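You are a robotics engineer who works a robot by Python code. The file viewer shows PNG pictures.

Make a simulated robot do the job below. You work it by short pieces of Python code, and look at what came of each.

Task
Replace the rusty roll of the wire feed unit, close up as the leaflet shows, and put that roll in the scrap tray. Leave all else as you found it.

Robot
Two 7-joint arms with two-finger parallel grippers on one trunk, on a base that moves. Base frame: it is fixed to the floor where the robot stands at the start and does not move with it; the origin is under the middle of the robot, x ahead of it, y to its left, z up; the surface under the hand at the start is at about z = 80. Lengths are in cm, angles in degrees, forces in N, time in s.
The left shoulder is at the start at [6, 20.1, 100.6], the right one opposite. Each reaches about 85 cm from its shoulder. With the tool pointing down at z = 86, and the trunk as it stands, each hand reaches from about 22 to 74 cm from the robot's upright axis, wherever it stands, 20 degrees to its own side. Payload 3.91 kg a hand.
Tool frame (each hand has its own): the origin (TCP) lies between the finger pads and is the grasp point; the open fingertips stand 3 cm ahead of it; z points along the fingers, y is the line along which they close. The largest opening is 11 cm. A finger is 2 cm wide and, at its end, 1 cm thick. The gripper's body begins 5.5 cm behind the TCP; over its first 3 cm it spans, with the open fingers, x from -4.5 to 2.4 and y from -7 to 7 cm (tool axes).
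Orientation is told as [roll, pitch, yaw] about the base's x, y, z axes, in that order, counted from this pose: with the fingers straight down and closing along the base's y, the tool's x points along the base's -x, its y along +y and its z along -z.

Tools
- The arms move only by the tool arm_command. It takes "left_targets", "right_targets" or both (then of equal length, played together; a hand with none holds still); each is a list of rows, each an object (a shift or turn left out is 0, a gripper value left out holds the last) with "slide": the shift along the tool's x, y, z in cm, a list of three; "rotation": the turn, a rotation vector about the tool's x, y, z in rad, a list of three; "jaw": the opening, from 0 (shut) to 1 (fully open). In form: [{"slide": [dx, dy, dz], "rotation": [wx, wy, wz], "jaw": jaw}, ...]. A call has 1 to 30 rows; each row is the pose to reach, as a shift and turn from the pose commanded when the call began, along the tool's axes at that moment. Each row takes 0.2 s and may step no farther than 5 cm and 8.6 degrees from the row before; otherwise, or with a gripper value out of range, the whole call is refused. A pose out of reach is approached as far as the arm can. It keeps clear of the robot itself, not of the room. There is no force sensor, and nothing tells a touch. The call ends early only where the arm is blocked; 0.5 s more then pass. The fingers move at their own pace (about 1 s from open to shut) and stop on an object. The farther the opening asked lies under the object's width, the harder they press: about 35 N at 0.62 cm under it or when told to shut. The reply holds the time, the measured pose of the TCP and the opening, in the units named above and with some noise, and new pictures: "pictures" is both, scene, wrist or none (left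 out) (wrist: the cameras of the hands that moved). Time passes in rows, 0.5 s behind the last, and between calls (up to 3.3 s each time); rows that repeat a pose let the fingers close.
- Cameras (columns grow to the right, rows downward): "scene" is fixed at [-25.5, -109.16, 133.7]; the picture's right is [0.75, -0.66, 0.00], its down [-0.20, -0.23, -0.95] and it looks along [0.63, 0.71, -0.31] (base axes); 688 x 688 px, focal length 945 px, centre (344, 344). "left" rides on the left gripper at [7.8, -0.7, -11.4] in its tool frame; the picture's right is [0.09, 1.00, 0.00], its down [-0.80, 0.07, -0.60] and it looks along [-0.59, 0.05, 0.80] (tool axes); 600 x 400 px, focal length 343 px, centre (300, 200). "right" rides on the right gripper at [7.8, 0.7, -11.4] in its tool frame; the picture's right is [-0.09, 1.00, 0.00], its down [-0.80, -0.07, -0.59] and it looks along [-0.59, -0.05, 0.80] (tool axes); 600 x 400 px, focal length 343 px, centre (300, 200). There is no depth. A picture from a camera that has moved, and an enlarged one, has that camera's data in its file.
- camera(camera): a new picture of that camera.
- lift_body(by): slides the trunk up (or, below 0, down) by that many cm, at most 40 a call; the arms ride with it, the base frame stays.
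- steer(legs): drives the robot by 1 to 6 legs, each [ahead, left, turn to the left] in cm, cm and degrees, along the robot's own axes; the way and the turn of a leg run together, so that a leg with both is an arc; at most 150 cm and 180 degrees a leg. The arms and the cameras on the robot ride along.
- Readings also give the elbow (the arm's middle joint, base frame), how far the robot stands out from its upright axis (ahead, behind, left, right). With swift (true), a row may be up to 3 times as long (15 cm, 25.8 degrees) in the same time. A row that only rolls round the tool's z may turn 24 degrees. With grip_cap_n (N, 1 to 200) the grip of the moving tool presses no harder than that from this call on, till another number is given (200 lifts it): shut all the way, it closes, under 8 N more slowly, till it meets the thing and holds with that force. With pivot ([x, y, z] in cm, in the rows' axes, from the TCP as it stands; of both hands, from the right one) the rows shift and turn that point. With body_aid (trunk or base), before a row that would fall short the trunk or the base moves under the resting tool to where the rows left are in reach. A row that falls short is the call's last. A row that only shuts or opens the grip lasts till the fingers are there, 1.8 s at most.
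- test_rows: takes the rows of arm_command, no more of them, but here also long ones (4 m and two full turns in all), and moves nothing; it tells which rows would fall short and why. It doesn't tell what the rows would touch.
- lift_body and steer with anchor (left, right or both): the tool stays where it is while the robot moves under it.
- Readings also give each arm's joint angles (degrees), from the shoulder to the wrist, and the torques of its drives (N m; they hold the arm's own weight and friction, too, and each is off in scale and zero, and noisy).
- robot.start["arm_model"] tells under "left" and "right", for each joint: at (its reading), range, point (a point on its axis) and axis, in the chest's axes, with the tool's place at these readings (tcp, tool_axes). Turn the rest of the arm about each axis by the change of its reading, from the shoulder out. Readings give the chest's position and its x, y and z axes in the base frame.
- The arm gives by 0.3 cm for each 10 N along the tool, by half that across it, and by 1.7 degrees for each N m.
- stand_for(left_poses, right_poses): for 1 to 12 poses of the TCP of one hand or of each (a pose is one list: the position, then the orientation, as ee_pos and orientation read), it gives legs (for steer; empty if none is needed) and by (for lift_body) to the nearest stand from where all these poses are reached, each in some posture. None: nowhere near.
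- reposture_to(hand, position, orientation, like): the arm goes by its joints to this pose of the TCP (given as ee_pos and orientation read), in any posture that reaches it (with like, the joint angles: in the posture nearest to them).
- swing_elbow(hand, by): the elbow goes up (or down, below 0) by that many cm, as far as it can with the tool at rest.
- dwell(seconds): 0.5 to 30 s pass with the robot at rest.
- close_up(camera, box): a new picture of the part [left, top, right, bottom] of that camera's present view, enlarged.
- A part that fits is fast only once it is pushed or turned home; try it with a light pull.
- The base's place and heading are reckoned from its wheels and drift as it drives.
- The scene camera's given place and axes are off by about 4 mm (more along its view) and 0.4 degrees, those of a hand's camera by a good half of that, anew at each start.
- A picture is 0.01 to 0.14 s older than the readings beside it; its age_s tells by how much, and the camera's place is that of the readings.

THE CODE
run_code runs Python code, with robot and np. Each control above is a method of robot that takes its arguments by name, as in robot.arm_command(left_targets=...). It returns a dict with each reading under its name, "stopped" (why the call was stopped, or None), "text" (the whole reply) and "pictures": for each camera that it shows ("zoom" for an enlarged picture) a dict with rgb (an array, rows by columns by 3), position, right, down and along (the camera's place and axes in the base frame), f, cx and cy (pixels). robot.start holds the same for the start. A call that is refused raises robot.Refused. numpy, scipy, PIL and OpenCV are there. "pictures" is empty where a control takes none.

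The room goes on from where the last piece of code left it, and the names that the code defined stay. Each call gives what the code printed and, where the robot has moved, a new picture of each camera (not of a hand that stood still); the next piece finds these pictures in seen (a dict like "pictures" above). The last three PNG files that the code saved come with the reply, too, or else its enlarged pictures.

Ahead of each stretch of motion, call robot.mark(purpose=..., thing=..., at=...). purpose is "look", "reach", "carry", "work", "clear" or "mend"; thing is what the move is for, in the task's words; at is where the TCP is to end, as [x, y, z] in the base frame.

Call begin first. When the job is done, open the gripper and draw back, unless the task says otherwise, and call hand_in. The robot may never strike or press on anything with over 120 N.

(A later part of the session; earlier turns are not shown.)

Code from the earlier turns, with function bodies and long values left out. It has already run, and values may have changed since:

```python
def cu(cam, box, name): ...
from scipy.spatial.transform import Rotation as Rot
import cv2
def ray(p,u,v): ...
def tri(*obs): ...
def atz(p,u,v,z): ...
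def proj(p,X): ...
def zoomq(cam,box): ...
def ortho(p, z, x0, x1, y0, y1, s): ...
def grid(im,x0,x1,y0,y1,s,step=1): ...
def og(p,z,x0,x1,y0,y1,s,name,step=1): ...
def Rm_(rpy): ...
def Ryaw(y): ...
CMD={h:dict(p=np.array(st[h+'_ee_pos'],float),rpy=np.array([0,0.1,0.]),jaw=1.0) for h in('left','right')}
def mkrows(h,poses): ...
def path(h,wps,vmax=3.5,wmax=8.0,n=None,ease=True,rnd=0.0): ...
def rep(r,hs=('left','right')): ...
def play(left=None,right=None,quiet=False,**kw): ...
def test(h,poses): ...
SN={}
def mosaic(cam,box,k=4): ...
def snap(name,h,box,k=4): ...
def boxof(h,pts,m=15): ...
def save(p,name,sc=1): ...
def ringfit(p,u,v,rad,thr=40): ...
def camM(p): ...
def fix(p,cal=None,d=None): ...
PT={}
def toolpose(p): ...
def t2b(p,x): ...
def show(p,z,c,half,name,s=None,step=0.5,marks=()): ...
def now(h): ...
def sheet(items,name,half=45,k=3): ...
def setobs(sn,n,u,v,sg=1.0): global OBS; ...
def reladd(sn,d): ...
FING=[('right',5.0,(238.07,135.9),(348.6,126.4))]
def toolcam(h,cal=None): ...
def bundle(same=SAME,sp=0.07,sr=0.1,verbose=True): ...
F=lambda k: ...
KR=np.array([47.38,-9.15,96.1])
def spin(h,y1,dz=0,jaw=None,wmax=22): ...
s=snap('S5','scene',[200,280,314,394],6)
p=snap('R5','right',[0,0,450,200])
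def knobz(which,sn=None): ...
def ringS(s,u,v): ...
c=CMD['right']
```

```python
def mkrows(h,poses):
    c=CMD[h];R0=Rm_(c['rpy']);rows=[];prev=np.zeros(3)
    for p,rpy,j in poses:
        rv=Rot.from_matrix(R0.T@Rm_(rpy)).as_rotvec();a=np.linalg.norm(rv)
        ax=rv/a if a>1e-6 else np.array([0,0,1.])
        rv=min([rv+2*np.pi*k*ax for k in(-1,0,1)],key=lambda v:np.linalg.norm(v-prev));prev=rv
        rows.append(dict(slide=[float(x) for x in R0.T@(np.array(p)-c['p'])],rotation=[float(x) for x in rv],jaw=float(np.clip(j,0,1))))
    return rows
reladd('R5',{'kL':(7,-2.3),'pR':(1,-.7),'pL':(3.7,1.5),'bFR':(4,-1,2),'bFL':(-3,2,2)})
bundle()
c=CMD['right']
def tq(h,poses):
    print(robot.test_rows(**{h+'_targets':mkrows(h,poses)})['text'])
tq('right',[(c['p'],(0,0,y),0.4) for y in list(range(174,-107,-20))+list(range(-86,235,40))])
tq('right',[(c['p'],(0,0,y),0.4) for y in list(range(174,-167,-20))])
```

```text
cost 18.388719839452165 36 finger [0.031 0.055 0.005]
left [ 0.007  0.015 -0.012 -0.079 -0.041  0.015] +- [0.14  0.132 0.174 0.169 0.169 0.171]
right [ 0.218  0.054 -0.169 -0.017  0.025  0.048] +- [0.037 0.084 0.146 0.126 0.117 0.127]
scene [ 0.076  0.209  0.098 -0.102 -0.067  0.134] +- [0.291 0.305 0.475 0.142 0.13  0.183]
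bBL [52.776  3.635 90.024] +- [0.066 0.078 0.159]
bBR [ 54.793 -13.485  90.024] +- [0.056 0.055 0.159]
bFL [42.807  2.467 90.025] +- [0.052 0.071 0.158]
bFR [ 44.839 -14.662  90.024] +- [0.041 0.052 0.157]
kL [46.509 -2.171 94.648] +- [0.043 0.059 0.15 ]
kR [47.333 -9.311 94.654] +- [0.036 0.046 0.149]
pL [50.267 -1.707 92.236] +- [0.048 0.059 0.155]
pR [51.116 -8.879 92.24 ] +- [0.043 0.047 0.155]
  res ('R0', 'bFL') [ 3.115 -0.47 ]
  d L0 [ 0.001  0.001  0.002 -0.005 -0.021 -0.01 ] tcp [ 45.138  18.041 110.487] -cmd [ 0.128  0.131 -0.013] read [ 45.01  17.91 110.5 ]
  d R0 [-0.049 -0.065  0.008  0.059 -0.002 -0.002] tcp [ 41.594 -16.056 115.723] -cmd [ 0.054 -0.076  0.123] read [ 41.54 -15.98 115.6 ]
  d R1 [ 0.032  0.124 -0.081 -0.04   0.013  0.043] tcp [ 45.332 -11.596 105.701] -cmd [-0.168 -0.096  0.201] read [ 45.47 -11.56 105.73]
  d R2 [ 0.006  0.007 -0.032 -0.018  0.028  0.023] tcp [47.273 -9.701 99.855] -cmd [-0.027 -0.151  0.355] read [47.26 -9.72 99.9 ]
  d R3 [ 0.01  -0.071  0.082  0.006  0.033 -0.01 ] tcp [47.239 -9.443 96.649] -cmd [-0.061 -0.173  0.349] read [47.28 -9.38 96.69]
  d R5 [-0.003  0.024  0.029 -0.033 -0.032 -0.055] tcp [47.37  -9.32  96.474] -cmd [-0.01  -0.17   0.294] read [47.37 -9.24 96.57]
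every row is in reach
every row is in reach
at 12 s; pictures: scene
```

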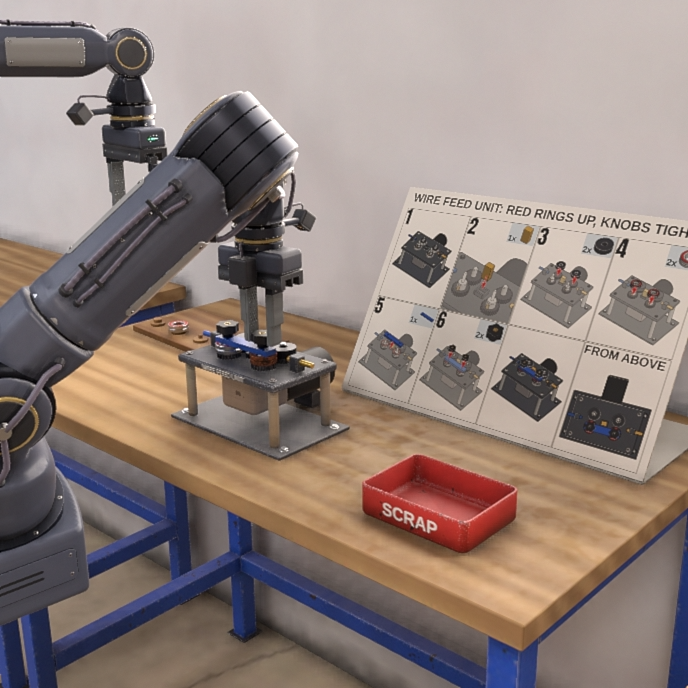

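```python
def hold(h,w,dz=0): 
    c=CMD[h];return [(c['p']+[0,0,dz],c['rpy'].copy(),w/11)]
class Seq:
    def __init__(s,h): s.h=h;s.save=dict(CMD[h]);s.rows=[]
    def add(s,rows):
        s.rows+=rows;p,rpy,j=rows[-1];CMD[s.h]=dict(p=np.array(p,float),rpy=np.array(rpy,float),jaw=j);return s
    def done(s): CMD[s.h]=s.save;return s.rows
def stroke(h,y0,y1,dz_back,dz):
    q=Seq(h);q.add(hold(h,4.3));q.add(spin(h,y0,dz_back));q.add(hold(h,0));rows=q.done()
    play(**{h:rows},quiet=True)
    return play(**{h:spin(h,y1,dz)})
r=stroke('right',-106,214,0,0.09+0.2)
now('right')
s=snap('S6','scene',[200,280,314,394],6);save(s,'b.png');print(ringS(s,374,312))
```

```text
right pos [47.47, -9.2, 96.43] ori [0.0, 0.2, -146.1] w 2.97 | cmd [47.38 -9.15 96.47] [  0.   0. 214.]
   q [14.5, 43.5, 55.2, 91.1, -51.5, 81.3, -160.8] tq [-6.2, -15.77, 7.52, -5.55, 0.05, 0.53, 0.1]
t 20.6 stopped None chest [0.18, 0.02, 100.61]
right now [47.404 -9.189 96.447] [  -0.007    0.464 -145.914] err [ 0.024 -0.039 -0.023]
(np.float64(374.5), np.float64(314.0))
at 21 s; pictures: scene, right, b.png
```

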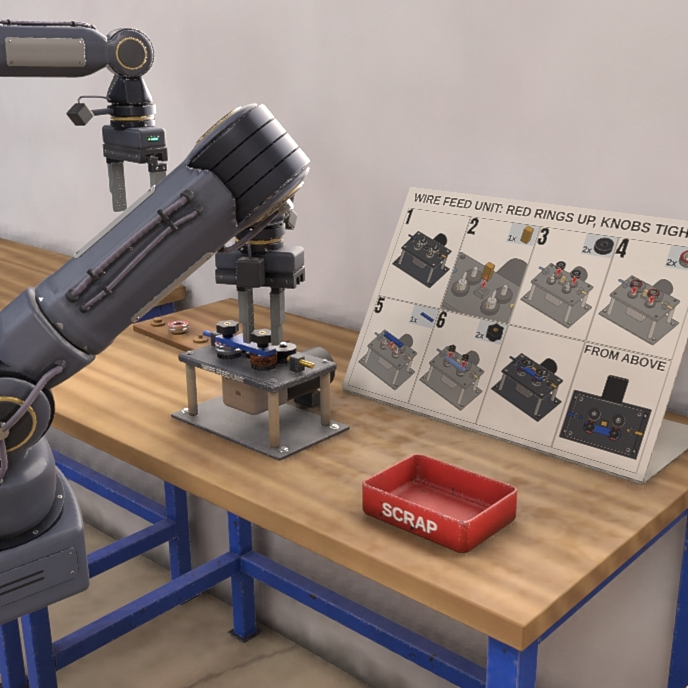

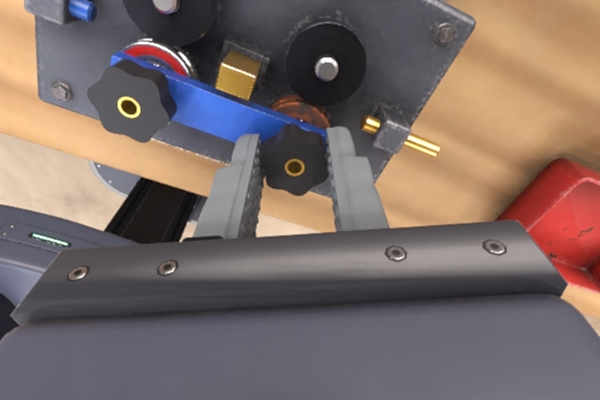

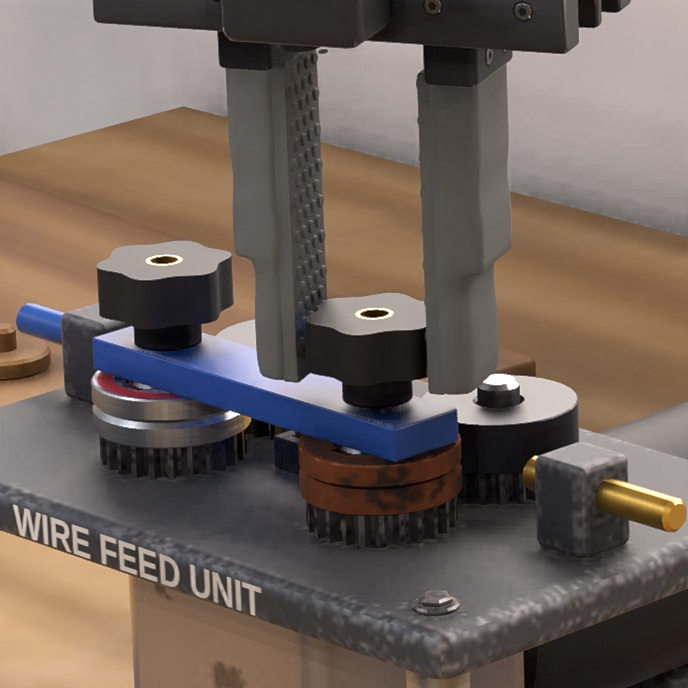

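```python
r=stroke('right',-146,214,-0.2,0.1+0.2)
now('right')
s=snap('S7','scene',[200,280,314,394],6);save(s,'b.png');print(ringS(s,374,308))
```

```text
right pos [47.45, -9.19, 96.67] ori [0.1, 0.1, -145.9] w 2.96 | cmd [47.38 -9.15 96.57] [  0.   0. 214.]
   q [13.6, 42.7, 53.7, 90.9, -50.2, 81.0, -161.7] tq [-6.0, -15.89, 7.11, -5.18, -0.01, 0.29, 0.02]
t 30.1 stopped None chest [0.17, 0.01, 100.57]
right now [47.349 -9.305 96.611] [  -0.05     0.142 -146.02 ] err [-0.031 -0.155  0.041]
(np.float64(374.5), np.float64(309.0))
at 30 s; pictures: scene, b.png
```

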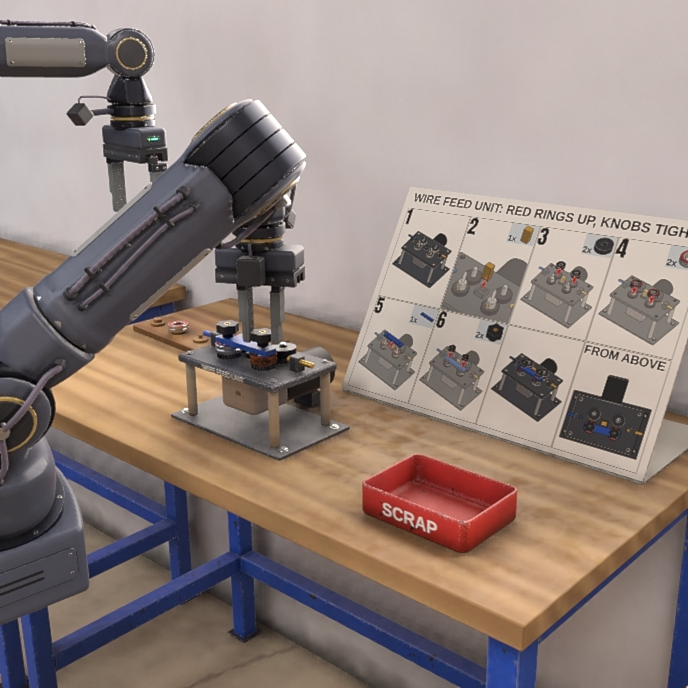

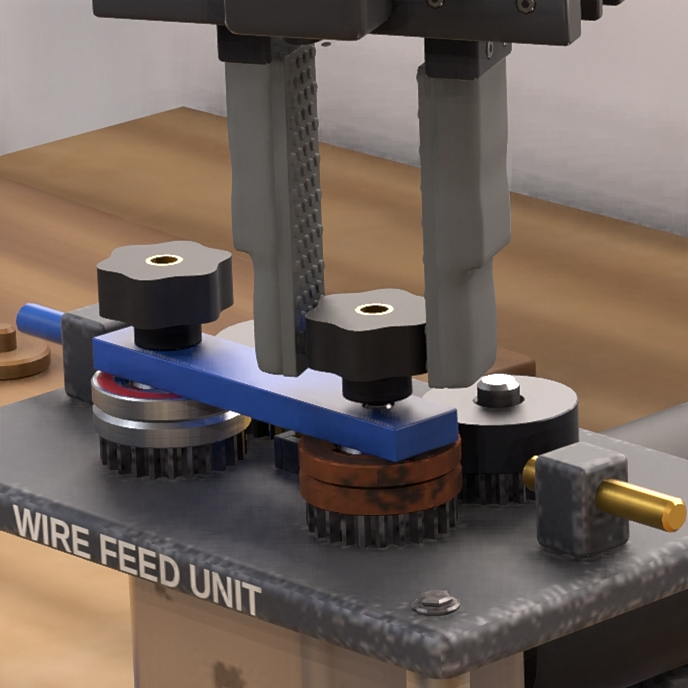

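```python
v=309.0;turnR=960
for i in range(2):
    r=stroke('right',-146,214,-0.2,0.105+0.2);turnR+=360
    s=snap('S7','scene',[200,280,314,394],6);u2,v2=ringS(s,374,v-7);print(turnR,u2,v2,(v-v2)/41.8)
    free=(v-v2)/41.8>0.19;v=v2
    if free:break
save(s,'b.png')
```

```text
right pos [47.42, -9.21, 96.72] ori [0.0, 0.0, -146.1] w 2.96 | cmd [47.38  -9.15  96.675] [  0.   0. 214.]
   q [12.6, 41.8, 51.8, 90.8, -49.0, 80.2, -162.3] tq [-5.89, -14.62, 6.52, -4.81, 0.05, 0.22, -0.01]
t 39.4 stopped None chest [0.16, 0.01, 100.58]
1320 374.0 305.0 0.09569377990430622
right pos [47.11, -9.25, 97.13] ori [0.1, -0.1, -145.8] w 2.96 | cmd [47.38 -9.15 96.78] [  0.   0. 214.]
   q [12.2, 41.5, 51.7, 90.5, -48.8, 80.7, -162.5] tq [-6.58, -13.13, 5.66, -4.73, 0.04, -0.21, 0.11]
t 49.0 stopped None chest [0.16, 0.01, 100.59]
1680 370.5 289.0 0.3827751196172249
at 49 s; pictures: scene, right, b.png
```

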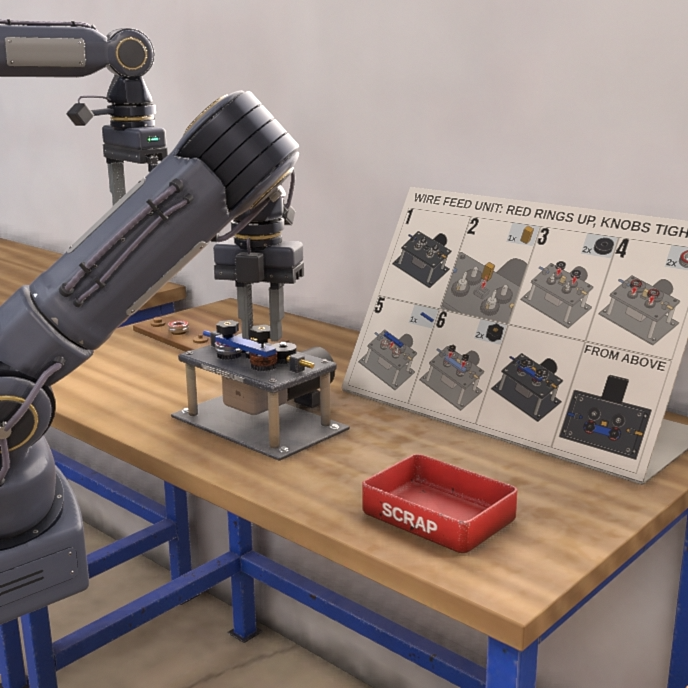

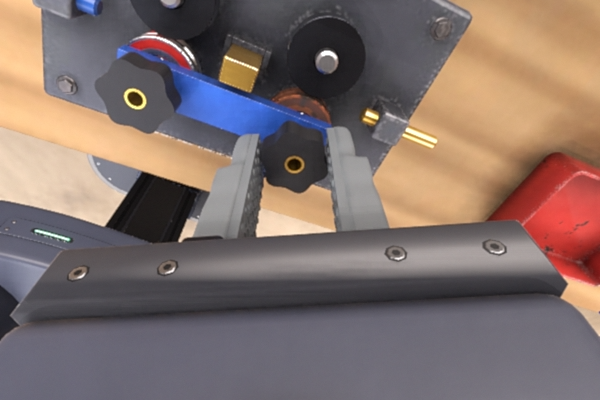

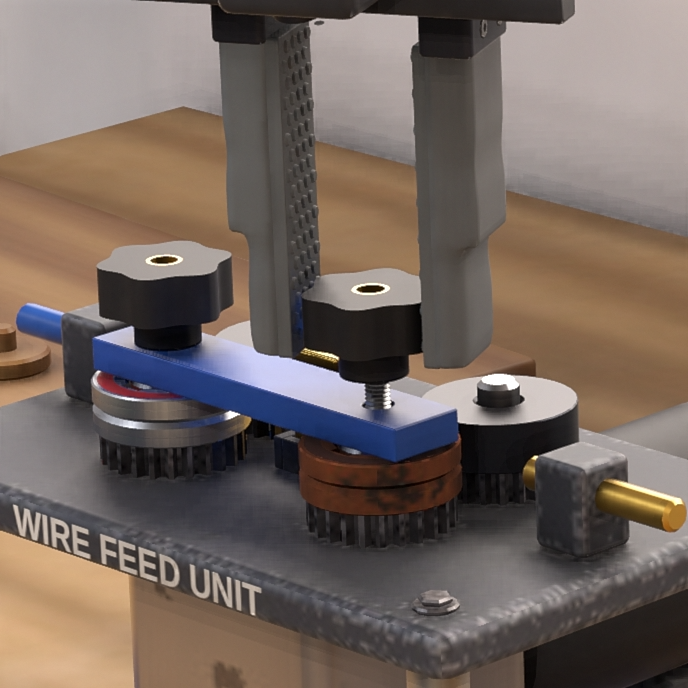

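```python
print('base corner top',tri((F('R0'),25,163),(F('S0'),517,672),(F('R1'),217/.6,161/.6)))
o,d=ray(F('S0'),517,683);X=tri((F('R0'),25,163),(F('S0'),517,672),(F('R1'),217/.6,161/.6))[0];print('bottom',o+d*((X-o)[:2]@d[:2])/(d[:2]@d[:2]))
p=snap('R8','right',[225,100,375,200]);print('ring in hand',ringfit(p,276,256,55))
c=CMD['right']['p']
robot.mark(purpose='carry',thing='right knob to the table',at=[43,-25.5,83.8])
q=Seq('right');q.add(path('right',[(c+[0,0,1.6],214,None)],vmax=0.8,ease=False))
q.add(path('right',[((46,-14,100.5),175,None),((43.2,-25,97),115,None),((43,-25.5,90),97,None),((43,-25.5,84.6),97,None)],rnd=1.2))
rows=q.done();print(len(rows));tq('right',rows)
r=play(right=rows)
now('right');s=snap('S9','scene',[260,380,374,494],6);save(s,'b.png')
```

```text
base corner top (array([ 43.265, -17.665,  80.166]), [0.0, 0.06, 0.06])
bottom [ 43.302 -17.693  79.784]
ring in hand ((277.8263473510742, 258.7624320983887), array([67.026, 77.308]))
21
every row is in reach
right pos [42.91, -25.51, 84.9] ori [-0.1, 0.2, 97.0] w 2.96 | cmd [ 43.  -25.5  84.6] [ 0.  0. 97.]
   q [25.2, 30.8, 25.6, 109.9, -45.0, 50.3, -68.0] tq [-4.69, -12.74, 4.04, -3.69, -0.04, 0.16, 0.04]
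t 53.6 stopped None chest [0.21, 0.05, 100.55]
right now [ 43.028 -25.425  84.748] [-0.139  0.176 97.134] err [0.028 0.075 0.148]
at 54 s; pictures: scene, right, b.png
```

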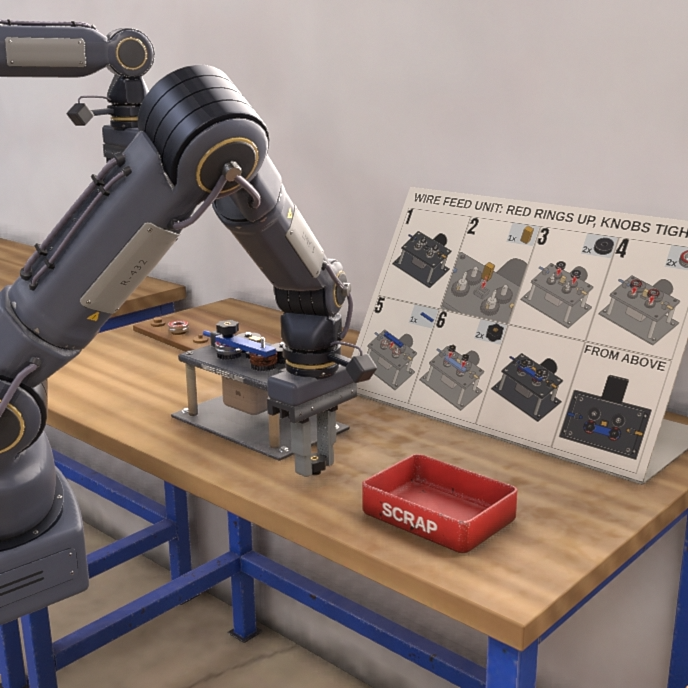

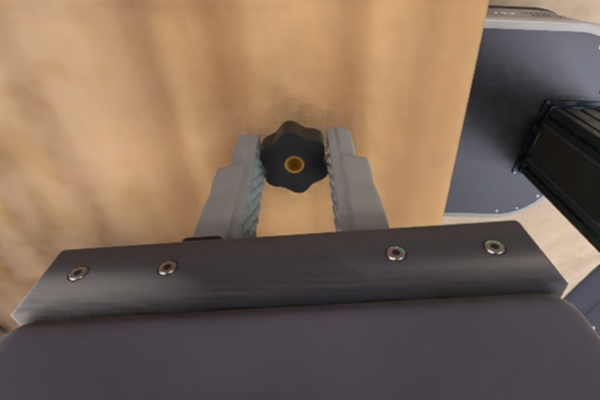

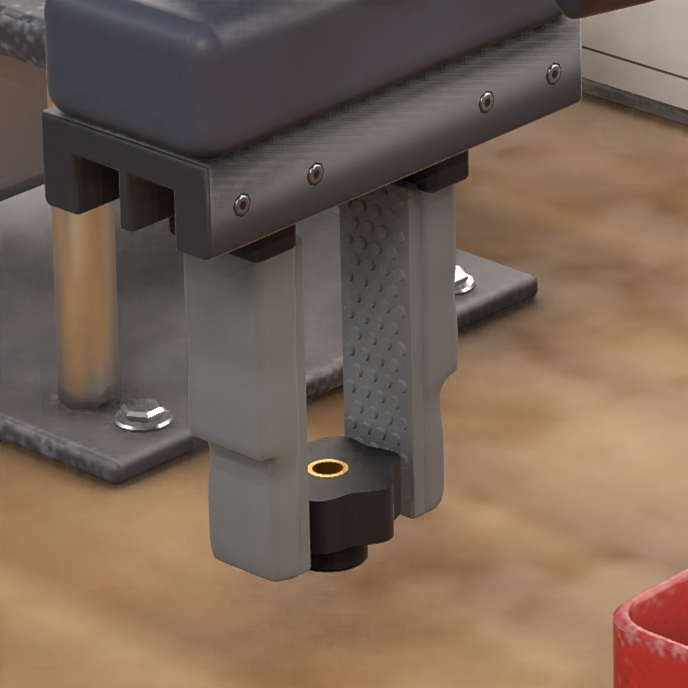

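```python
r=play(right=[((43,-25.5,z),(0,0,97),0) for z in(84.0,83.55,83.3,83.2)])
now('right');s=snap('S10','scene',[260,380,374,494],6);save(s,'b.png')
print(ringS(SN['S9'],327,467),ringS(s,327,520))
```

```text
right pos [42.93, -25.53, 83.44] ori [-0.2, 0.2, 97.2] w 2.96 | cmd [ 43.  -25.5  83.2] [ 0.  0. 97.]
   q [25.1, 32.4, 24.4, 110.3, -46.6, 48.3, -67.0] tq [-3.5, -11.27, 3.02, -2.28, -0.19, -0.01, 0.0]
t 54.5 stopped None chest [0.21, 0.05, 100.55]
right now [ 42.844 -25.441  83.504] [-0.107  0.203 97.116] err [-0.156  0.059  0.304]
(np.float64(328.0), np.float64(468.0)) (np.float64(330.0), np.float64(528.0))
at 55 s; pictures: scene, right, b.png
```

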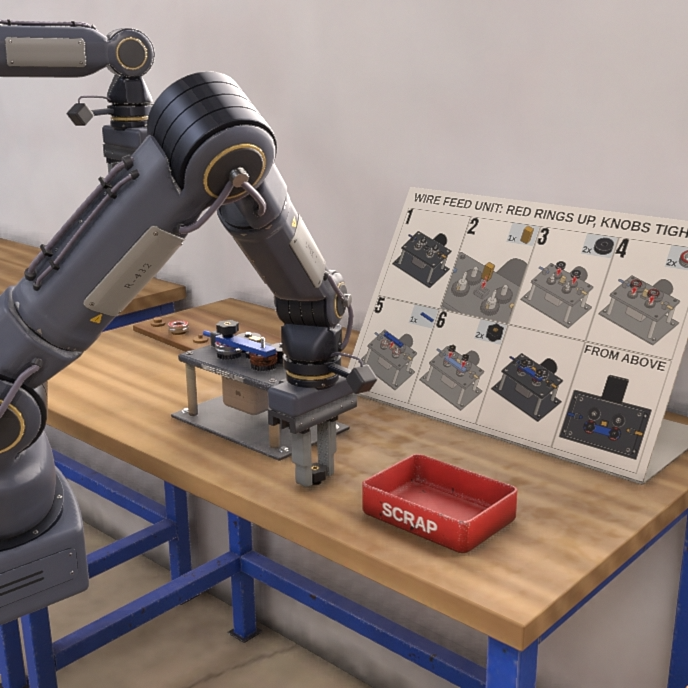

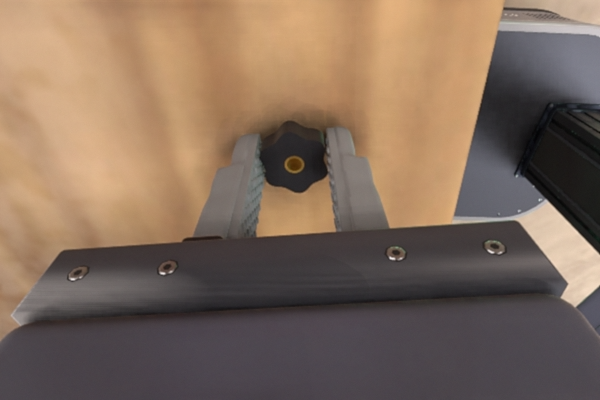

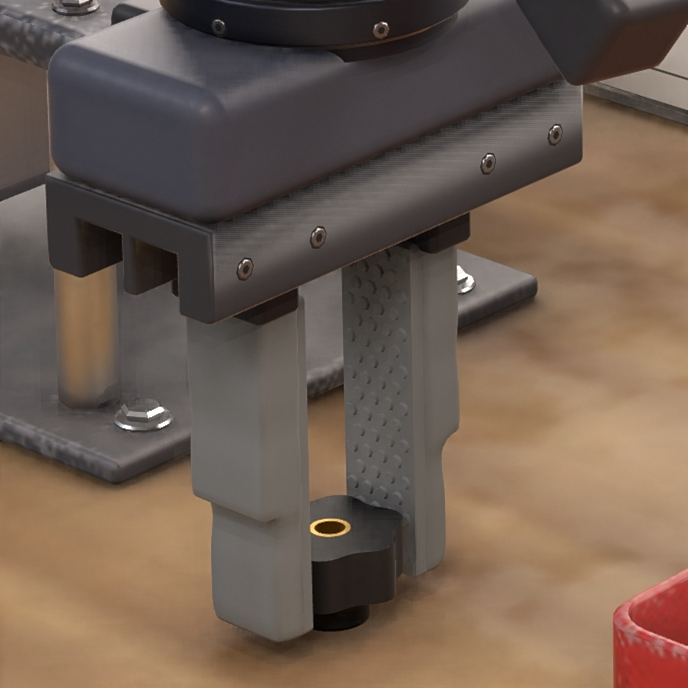

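```python
p=snap('R10','right',[225,100,375,200]);c,_=ringfit(p,277,258,55);print(c,tri((fix(p),*c),(F('S10'),330,528)))
r=play(right=[((43,-25.5,83.08),(0,0,97),0),((43,-25.5,83.08),(0,0,97),4.4/11)])
s=snap('S11','scene',[260,380,374,494],6);save(s,'b.png');print(ringS(s,330,528))
p=snap('R11','right',[225,100,375,200]);c,_=ringfit(p,277,258,55);print(c,tri((fix(p),*c),(F('S11'),*ringS(s,330,528))))
```

```text
(277.7006187438965, 258.4645195007324) (array([ 42.914, -25.494,  81.696]), [0.09, 0.09])
right pos [42.83, -25.51, 83.43] ori [-0.1, 0.1, 97.2] w 4.37 | cmd [ 43.   -25.5   83.08] [ 0.  0. 97.]
   q [25.0, 32.7, 24.3, 110.3, -46.8, 48.1, -66.8] tq [-4.68, -13.35, 3.52, -3.35, -0.12, -0.04, 0.1]
t 55.4 stopped None chest [0.21, 0.05, 100.54]
(np.float64(330.5), np.float64(528.5))
(277.47245025634766, 263.34278106689453) (array([ 42.99 , -25.501,  81.633]), [0.03, 0.03])
at 55 s; pictures: scene, right, b.png
```

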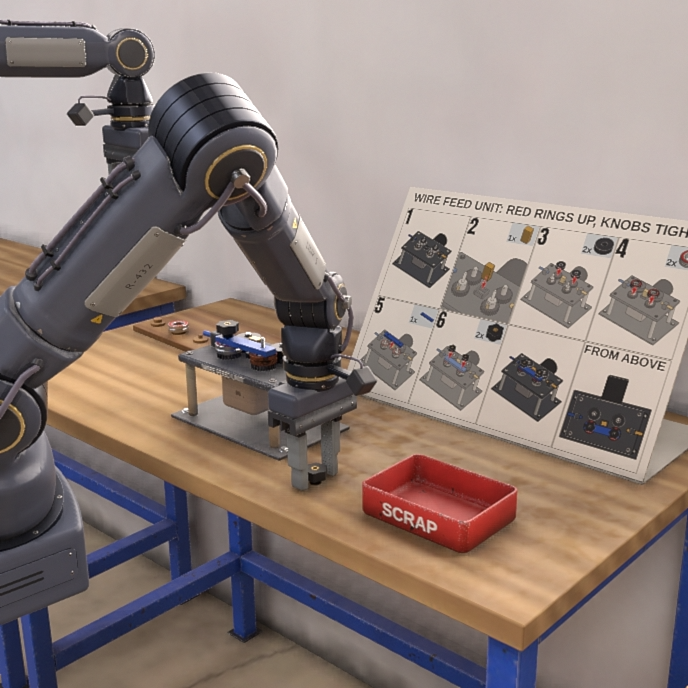

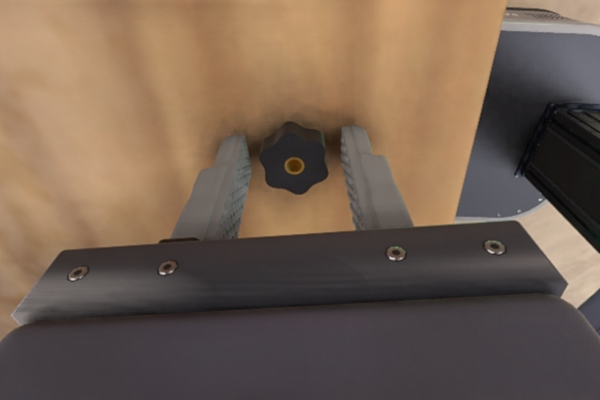

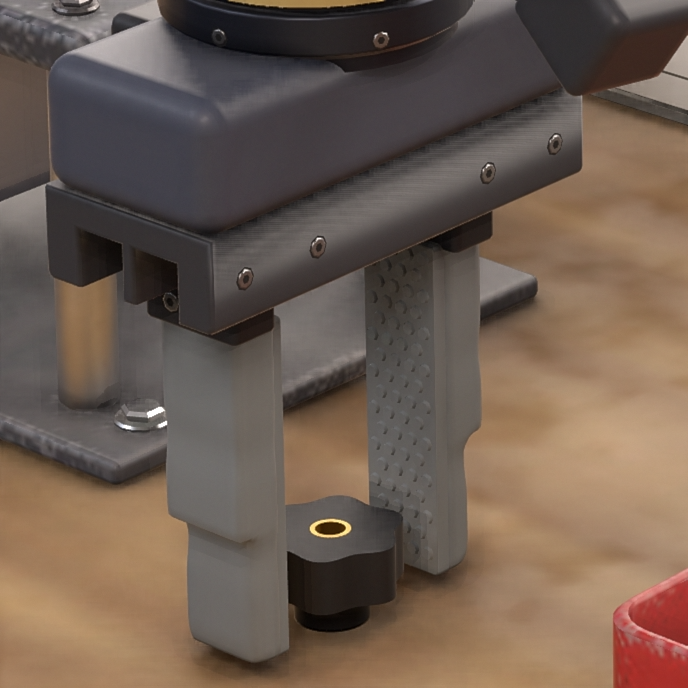

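```python
PARK_R=dict(p=np.array([43,-25.5,83.25]),yaw=97)
def lobes(p,c,z,r0=1.0,r1=2.0):
    im=ortho(p,z,c[0]-2.5,c[0]+2.5,c[1]-2.5,c[1]+2.5,100)
    return im
im=show(SN['R5'],94.65,PT['kL'][:2],2.5,None,marks=[(*PT['kL'][:2],1.6)])
for a in range(6,366,60):
    cv2.line(im,(400,400),(int(400-380*np.sin(np.radians(a))),int(400-380*np.cos(np.radians(a)))),(255,255,255),1)
save(im,'c.png',0.7)
robot.mark(purpose='clear',thing='right knob, standing on the table',at=[44,-27,99])
r=play(right=path('right',[((43,-25.5,88),97,None),((44,-27,99),97,4.4)],rnd=0.5))
robot.mark(purpose='reach',thing='left knob of the wire feed unit',at=[46.5,-2.2,96.4])
r=play(left=path('left',[((46,1.5,104.5),-70,6.0)]))
p=snap('L1','left',[0,0,600,200]);save(p,'a.png',0.5)
```

```text
right pos [43.75, -27.08, 99.38] ori [-0.2, 0.1, 97.2] w 4.37 | cmd [ 44. -27.  99.] [ 0.  0. 97.]
   q [25.5, 17.0, 31.7, 97.9, -30.6, 71.9, -81.2] tq [-3.94, -10.69, 3.47, -5.2, -0.21, 0.04, 0.14]
t 57.3 stopped None chest [0.2, 0.05, 100.55]
left pos [46.11, 1.43, 104.58] ori [0.1, -0.2, -70.1] w 6.04 | cmd [ 46.    1.5 104.5] [  0.   0. -70.]
   q [-23.2, 33.8, 15.4, 78.7, -24.7, 81.8, -26.7] tq [-4.95, -11.98, 2.81, -5.3, 0.15, -0.05, -0.17]
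t 60.9 stopped None chest [0.21, 0.02, 100.55]
at 61 s; pictures: scene, right, left, c.png, a.png
```

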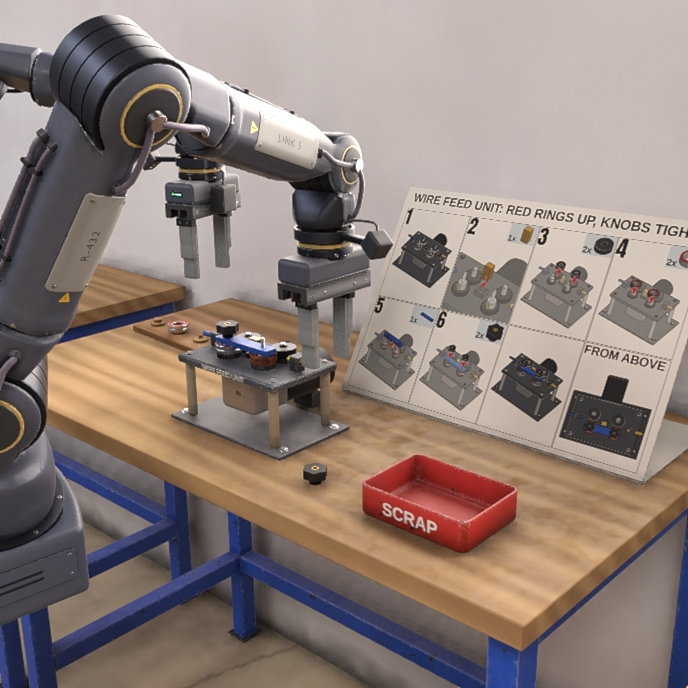

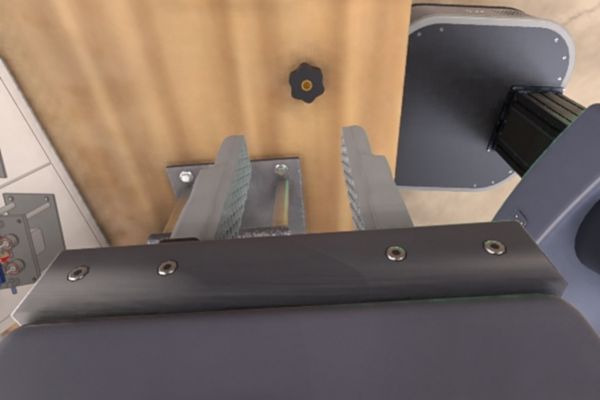

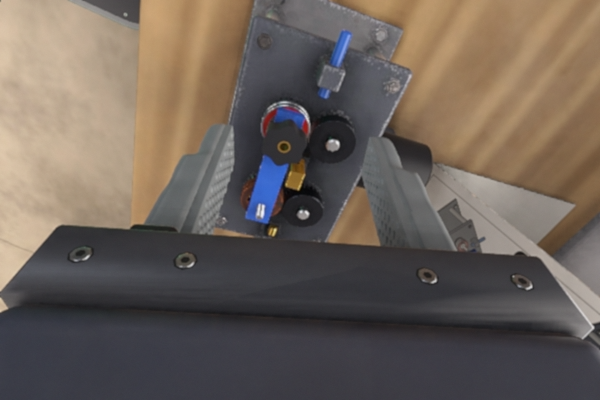

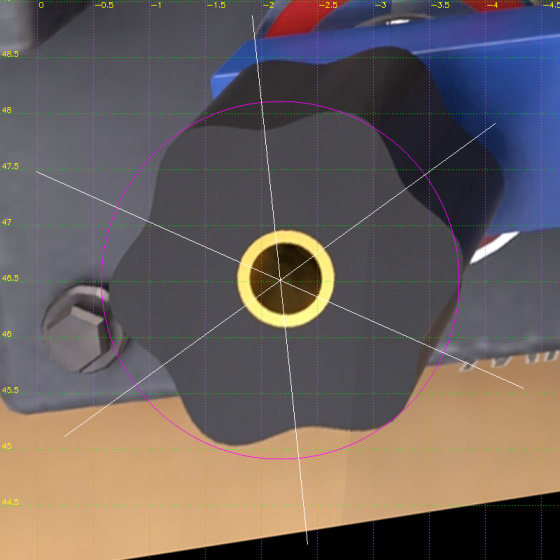

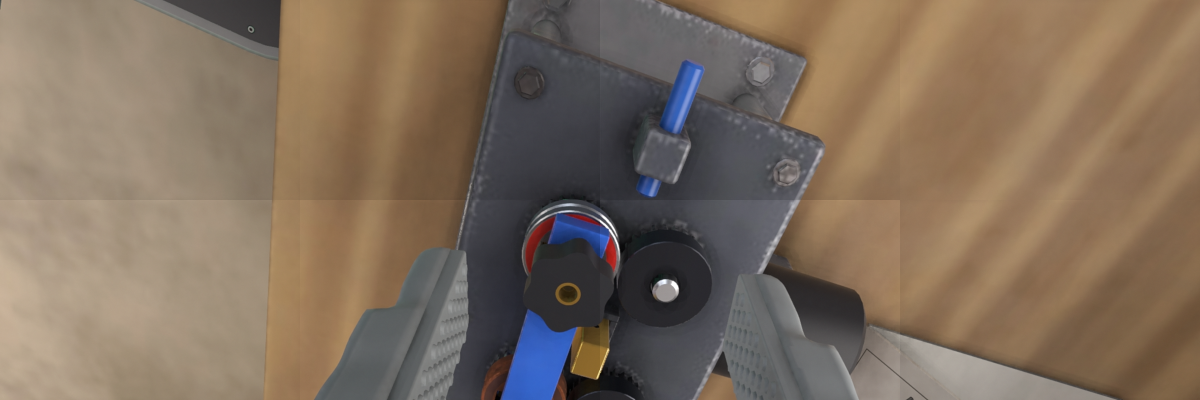

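```python
p=snap('L1','left',[150,0,450,300])
r=play(left=path('left',[((46.45,-2.2,99.0),-144,4.6)]))
p=snap('L2','left',[0,0,600,300])
sheet([('L1',n) for n in['kL','pL','pR','bFL','bBL','bFR']]+[('L2',n) for n in['kL','pL','pR','bBL','bBR','bFL']],'a.png',half=50)
a=zoomq('left',[200,105,275,155]);b=zoomq('left',[330,115,405,165]);save(np.vstack([a['rgb'],b['rgb']]),'b.png')
print(a['f'],a['cx'],a['cy'],b['cx'],b['cy'])
```

```text
left pos [46.39, -2.17, 99.02] ori [-0.1, -0.2, -144.0] w 4.53 | cmd [46.45 -2.2  99.  ] [   0.    0. -144.]
   q [-16.6, 42.9, 28.8, 80.3, -34.9, 78.1, -90.3] tq [-5.39, -12.96, 3.94, -4.6, 0.0, -0.12, -0.09]
t 63.6 stopped None chest [0.23, 0.01, 100.55]
2745.0 800.0 760.0 -240.0 680.0
at 64 s; pictures: scene, left, a.png, b.png
```

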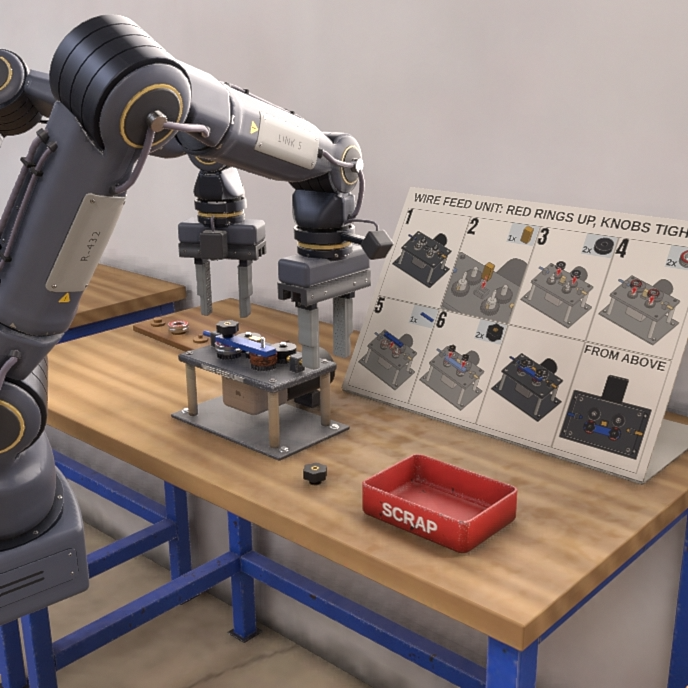

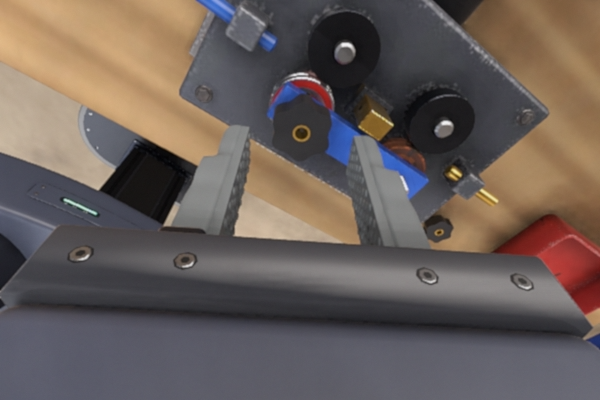

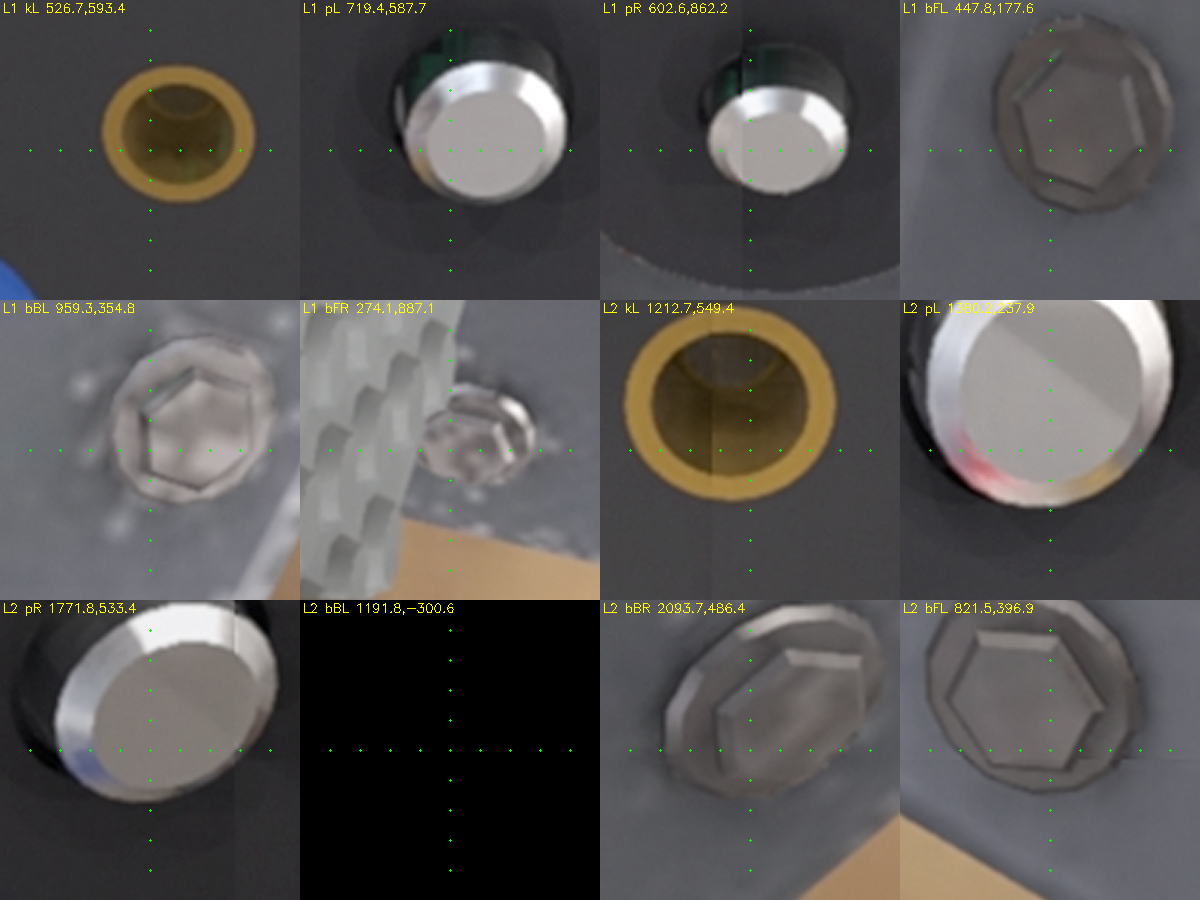

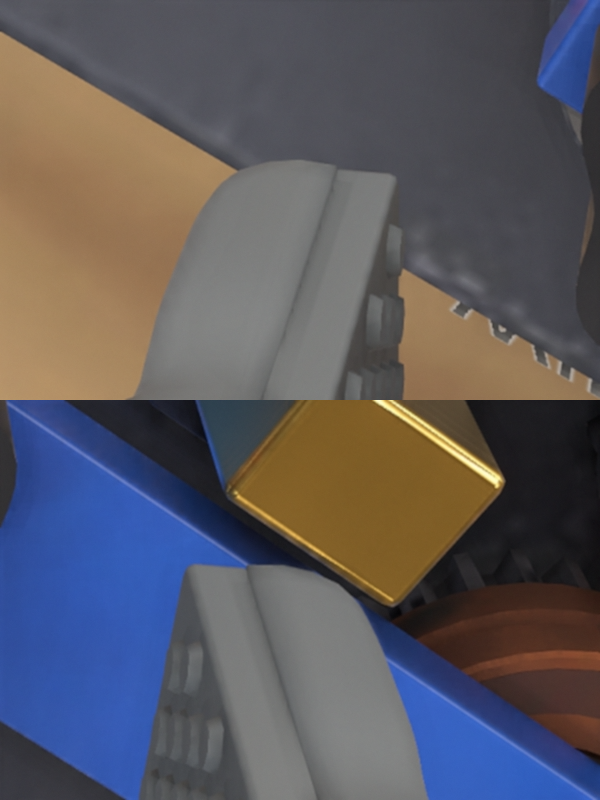

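```python
reladd('L1',{'kL':(9.7,-5.5),'pL':(12,-2),'pR':(9.5,.7),'bFL':(9,-9,1.5),'bBL':(17,-6,1.5),'bFR':(6,0,2)})
reladd('L2',{'kL':(-6.7,-15.3),'pL':(0.3,-21),'pR':(9,-12.5),'bBR':(15,-7,2),'bFL':(-10.5,-14,1.5)})
FING.append(('left',4.56,(300+(395-800)/8,200+(175-760)/8),(300+(188+240)/8,200+(165-680)/8)))
bundle()
```

```text
cost 27.344790405991517 47 finger [ 0.01   0.072 -0.   ]
left [ 0.082 -0.016  0.204 -0.088 -0.236 -0.07 ] +- [0.04  0.083 0.13  0.131 0.126 0.107]
right [ 0.224  0.067 -0.292 -0.108  0.014  0.13 ] +- [0.035 0.081 0.132 0.115 0.107 0.105]
scene [ 0.08   0.203  0.007 -0.085 -0.061  0.169] +- [0.285 0.302 0.441 0.14  0.127 0.176]
bBL [52.856  3.716 90.069] +- [0.047 0.054 0.148]
bBR [ 54.849 -13.466  90.076] +- [0.048 0.052 0.148]
bFL [42.853  2.54  90.071] +- [0.038 0.047 0.147]
bFR [ 44.87  -14.631  90.066] +- [0.038 0.05  0.147]
kL [46.558 -2.089 94.671] +- [0.032 0.043 0.142]
kR [47.375 -9.268 94.684] +- [0.032 0.041 0.142]
pL [50.333 -1.646 92.271] +- [0.035 0.044 0.145]
pR [51.179 -8.838 92.272] +- [0.036 0.042 0.146]
  d L0 [-0.006  0.02   0.024 -0.007 -0.032 -0.004] tcp [ 45.131  18.061 110.51 ] -cmd [0.121 0.151 0.01 ] read [ 45.01  17.91 110.5 ]
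  d L1 [-0.059 -0.072  0.006 -0.024  0.05  -0.032] tcp [ 46.095   1.542 104.638] -cmd [0.095 0.042 0.138] read [ 46.11   1.43 104.58]
  d L2 [-0.056 -0.1    0.013 -0.004 -0.     0.01 ] tcp [46.342 -2.182 99.035] -cmd [-0.108  0.018  0.035] read [46.39 -2.17 99.02]
  d R0 [-0.057 -0.055  0.02   0.065 -0.009  0.001] tcp [ 41.586 -16.047 115.735] -cmd [ 0.046 -0.067  0.135] read [ 41.54 -15.98 115.6 ]
  d R1 [ 0.049  0.154 -0.076 -0.031  0.006  0.03 ] tcp [ 45.348 -11.565 105.707] -cmd [-0.152 -0.065  0.207] read [ 45.47 -11.56 105.73]
  d R2 [ 0.041  0.046 -0.045 -0.011  0.024  0.012] tcp [47.308 -9.662 99.841] -cmd [ 0.008 -0.112  0.341] read [47.26 -9.72 99.9 ]
  d R3 [ 0.047 -0.032  0.059  0.004  0.032 -0.025] tcp [47.276 -9.404 96.626] -cmd [-0.024 -0.134  0.326] read [47.28 -9.38 96.69]
  d R5 [ 0.034  0.072  0.002 -0.033 -0.022 -0.046] tcp [47.408 -9.272 96.447] -cmd [ 0.028 -0.122  0.267] read [47.37 -9.24 96.57]
at 64 s; pictures: none, as the robot has not moved
```

```python
KL=np.array([46.62,-2.11,96.33])
q=Seq('left');q.add(path('left',[(KL,-144,4.2)],vmax=1.0));q.add(hold('left',0));r=play(left=q.done())
p=snap('L3','left',[225,100,375,200]);c,_=ringfit(p,*proj(fix(p),PT['kL']),60);print(c)
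def intool(h,p,c,zt):
    # ray of a hand picture in the tool frame, cut at tool z = zt
    tc=toolcam(h);u=300+(c[0]-p['cx'])*343.125/p['f'];v=200+(c[1]-p['cy'])*343.125/p['f']
    return atz(tc,u,v,zt)
print('knob in tool',intool('left',p,c,1.73), 'right one was',intool('right',SN['R8'],(277.8,258.7),1.72))
robot.mark(purpose='work',thing='unscrew the left knob',at=[46.56,-2.09,96.4])
q=Seq('left');q.add([(KL,(0,0,y),0) for y in(-141,-134,-122)]);q.add(spin('left',136,0.08));rows=q.done();tq('left',rows)
r=play(left=rows)
s=snap('S12','scene',[200,280,314,394],6);save(s,'b.png');print(ringS(s,163,257))
```

```text
left pos [46.55, -1.99, 96.53] ori [0.1, -0.1, -143.8] w 2.98 | cmd [46.62 -2.11 96.33] [   0.    0. -144.]
   q [-15.7, 44.3, 27.9, 82.7, -36.1, 74.1, -89.6] tq [-5.95, -12.52, 4.05, -3.24, 0.55, 0.62, -0.11]
t 65.9 stopped None chest [0.26, 0.0, 100.55]
(299.1051826477051, 265.7327003479004)
knob in tool [-0.073  0.005  1.73 ] right one was [-0.021 -0.012  1.72 ]
every row is in reach
left pos [46.53, -2.21, 96.58] ori [0.1, 0.3, 135.9] w 2.98 | cmd [46.62 -2.11 96.41] [  0.   0. 136.]
   q [-54.4, 46.0, -34.3, 82.4, 6.9, 66.6, 159.7] tq [-4.27, -11.48, -1.52, -6.37, -0.14, -0.53, -0.08]
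t 69.5 stopped None chest [0.04, -0.04, 100.5]
Traceback (most recent call last):
  File "code30", line 13, in <module>
    s=snap('S12','scene',[200,280,314,394],6);save(s,'b.png');print(ringS(s,163,257))
                                                                    ~~~~~^^^^^^^^^^^
  File "code19", line 10, in ringS
    ys,xs=np.nonzero(m);return int(u-30)+(xs.min()+xs.max()+1)/2,int(v-25)+(ys.min()+ys.max()+1)/2
                                          ~~~~~~^^
ValueError: zero-size array to reduction operation minimum which has no identity
at 69 s; pictures: scene, left, b.png
```

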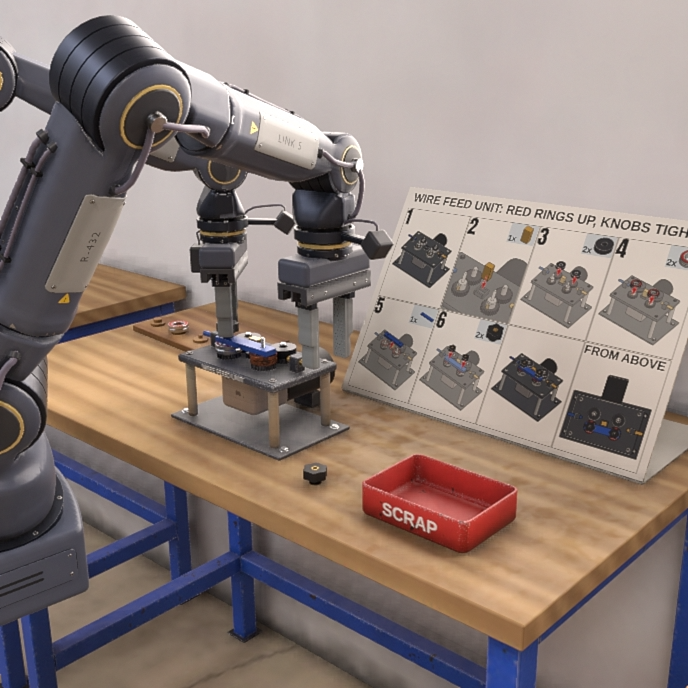

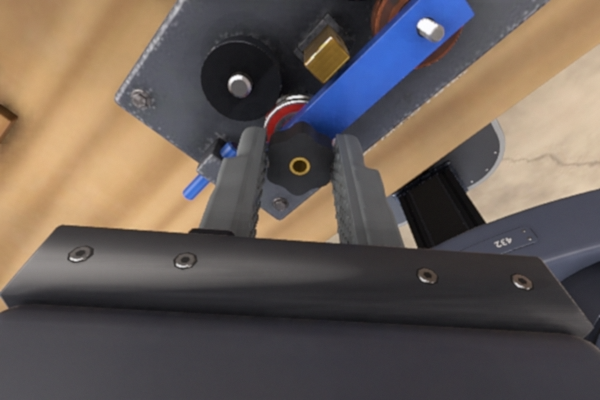

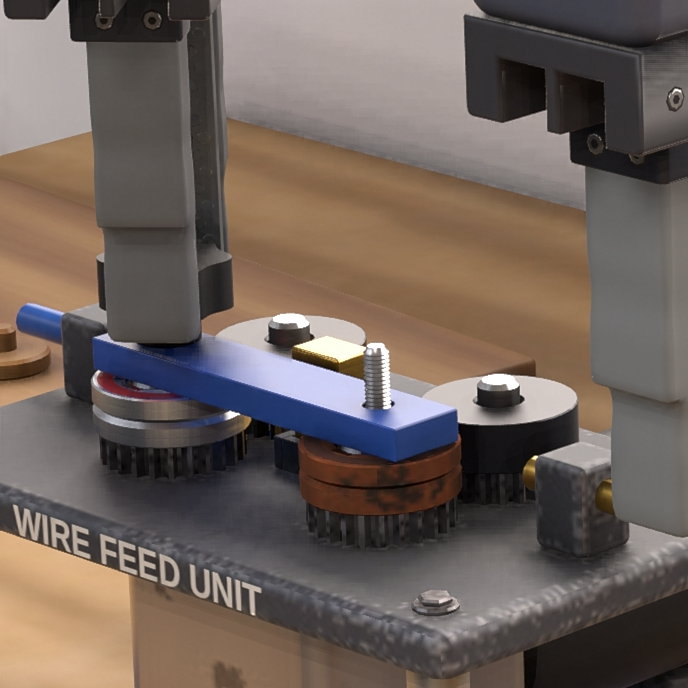

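```python
def shiftS(a,b,box,m=28):
    l,t,r_,bt=box;A=a['rgb'][t:bt,l:r_];B=b['rgb'][t-m:bt+8,l-8:r_+8]
    res=cv2.matchTemplate(B.astype(np.float32),A.astype(np.float32),cv2.TM_CCOEFF_NORMED);_,mx,_,loc=cv2.minMaxLoc(res)
    return loc[0]-8,loc[1]-m,round(mx,2)
c=CMD['left'];tq('left',[(c['p'],(0,0,y),0.4) for y in range(116,-225,-20)])
turnL=280;prev=SN['S12'];tot=0
for i in range(4):
    r=stroke('left',-224,136,-0.2 if i else 0,0.1+0.2);turnL+=360
    s=snap('S13','scene',[200,280,314,394],6);d=shiftS(prev,s,(208,262+tot,238,318+tot));tot+=d[1];prev=s
    print(turnL,d)
    if d[1]<-8 or r['stopped']:break
save(s,'b.png')
```

```text
every row is in reach
left pos [46.6, -2.09, 96.73] ori [0.1, -0.2, 136.0] w 2.98 | cmd [46.62 -2.11 96.71] [  0.   0. 136.]
   q [-54.5, 46.0, -34.4, 82.3, 6.8, 67.2, 159.9] tq [-6.2, -13.33, -0.73, -8.81, 0.37, -0.9, -0.09]
t 78.9 stopped None chest [0.06, -0.0, 100.51]
640 (0, -4, 1.0)
left pos [46.56, -2.11, 96.68] ori [0.2, -0.1, 136.2] w 2.98 | cmd [46.62 -2.11 96.81] [  0.   0. 136.]
   q [-54.6, 46.1, -34.6, 82.2, 7.0, 67.1, 159.9] tq [-6.88, -14.87, -0.99, -9.59, 0.37, -1.08, -0.11]
t 88.0 stopped None chest [0.28, -0.11, 100.48]
1000 (0, -4, 0.99)
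left pos [46.65, -2.28, 96.81] ori [0.1, 0.4, 136.0] w 2.98 | cmd [46.62 -2.11 96.91] [  0.   0. 136.]
   q [-54.7, 45.7, -34.6, 82.5, 6.9, 66.6, 159.8] tq [-5.3, -15.36, -2.6, -7.43, -0.59, 0.65, -0.11]
t 97.3 stopped None chest [0.21, -0.15, 100.43]
1360 (0, -4, 0.99)
left pos [46.61, -2.21, 97.26] ori [0.2, -0.3, 136.3] w 2.98 | cmd [46.62 -2.11 97.01] [  0.   0. 136.]
   q [-54.0, 45.7, -33.6, 81.4, 6.1, 68.1, 160.6] tq [-4.02, -12.36, -1.55, -7.09, -0.13, -0.51, -0.12]
t 107.0 stopped None chest [0.03, -0.12, 100.61]
1720 (2, -16, 0.98)
at 107 s; pictures: scene, left, b.png
```

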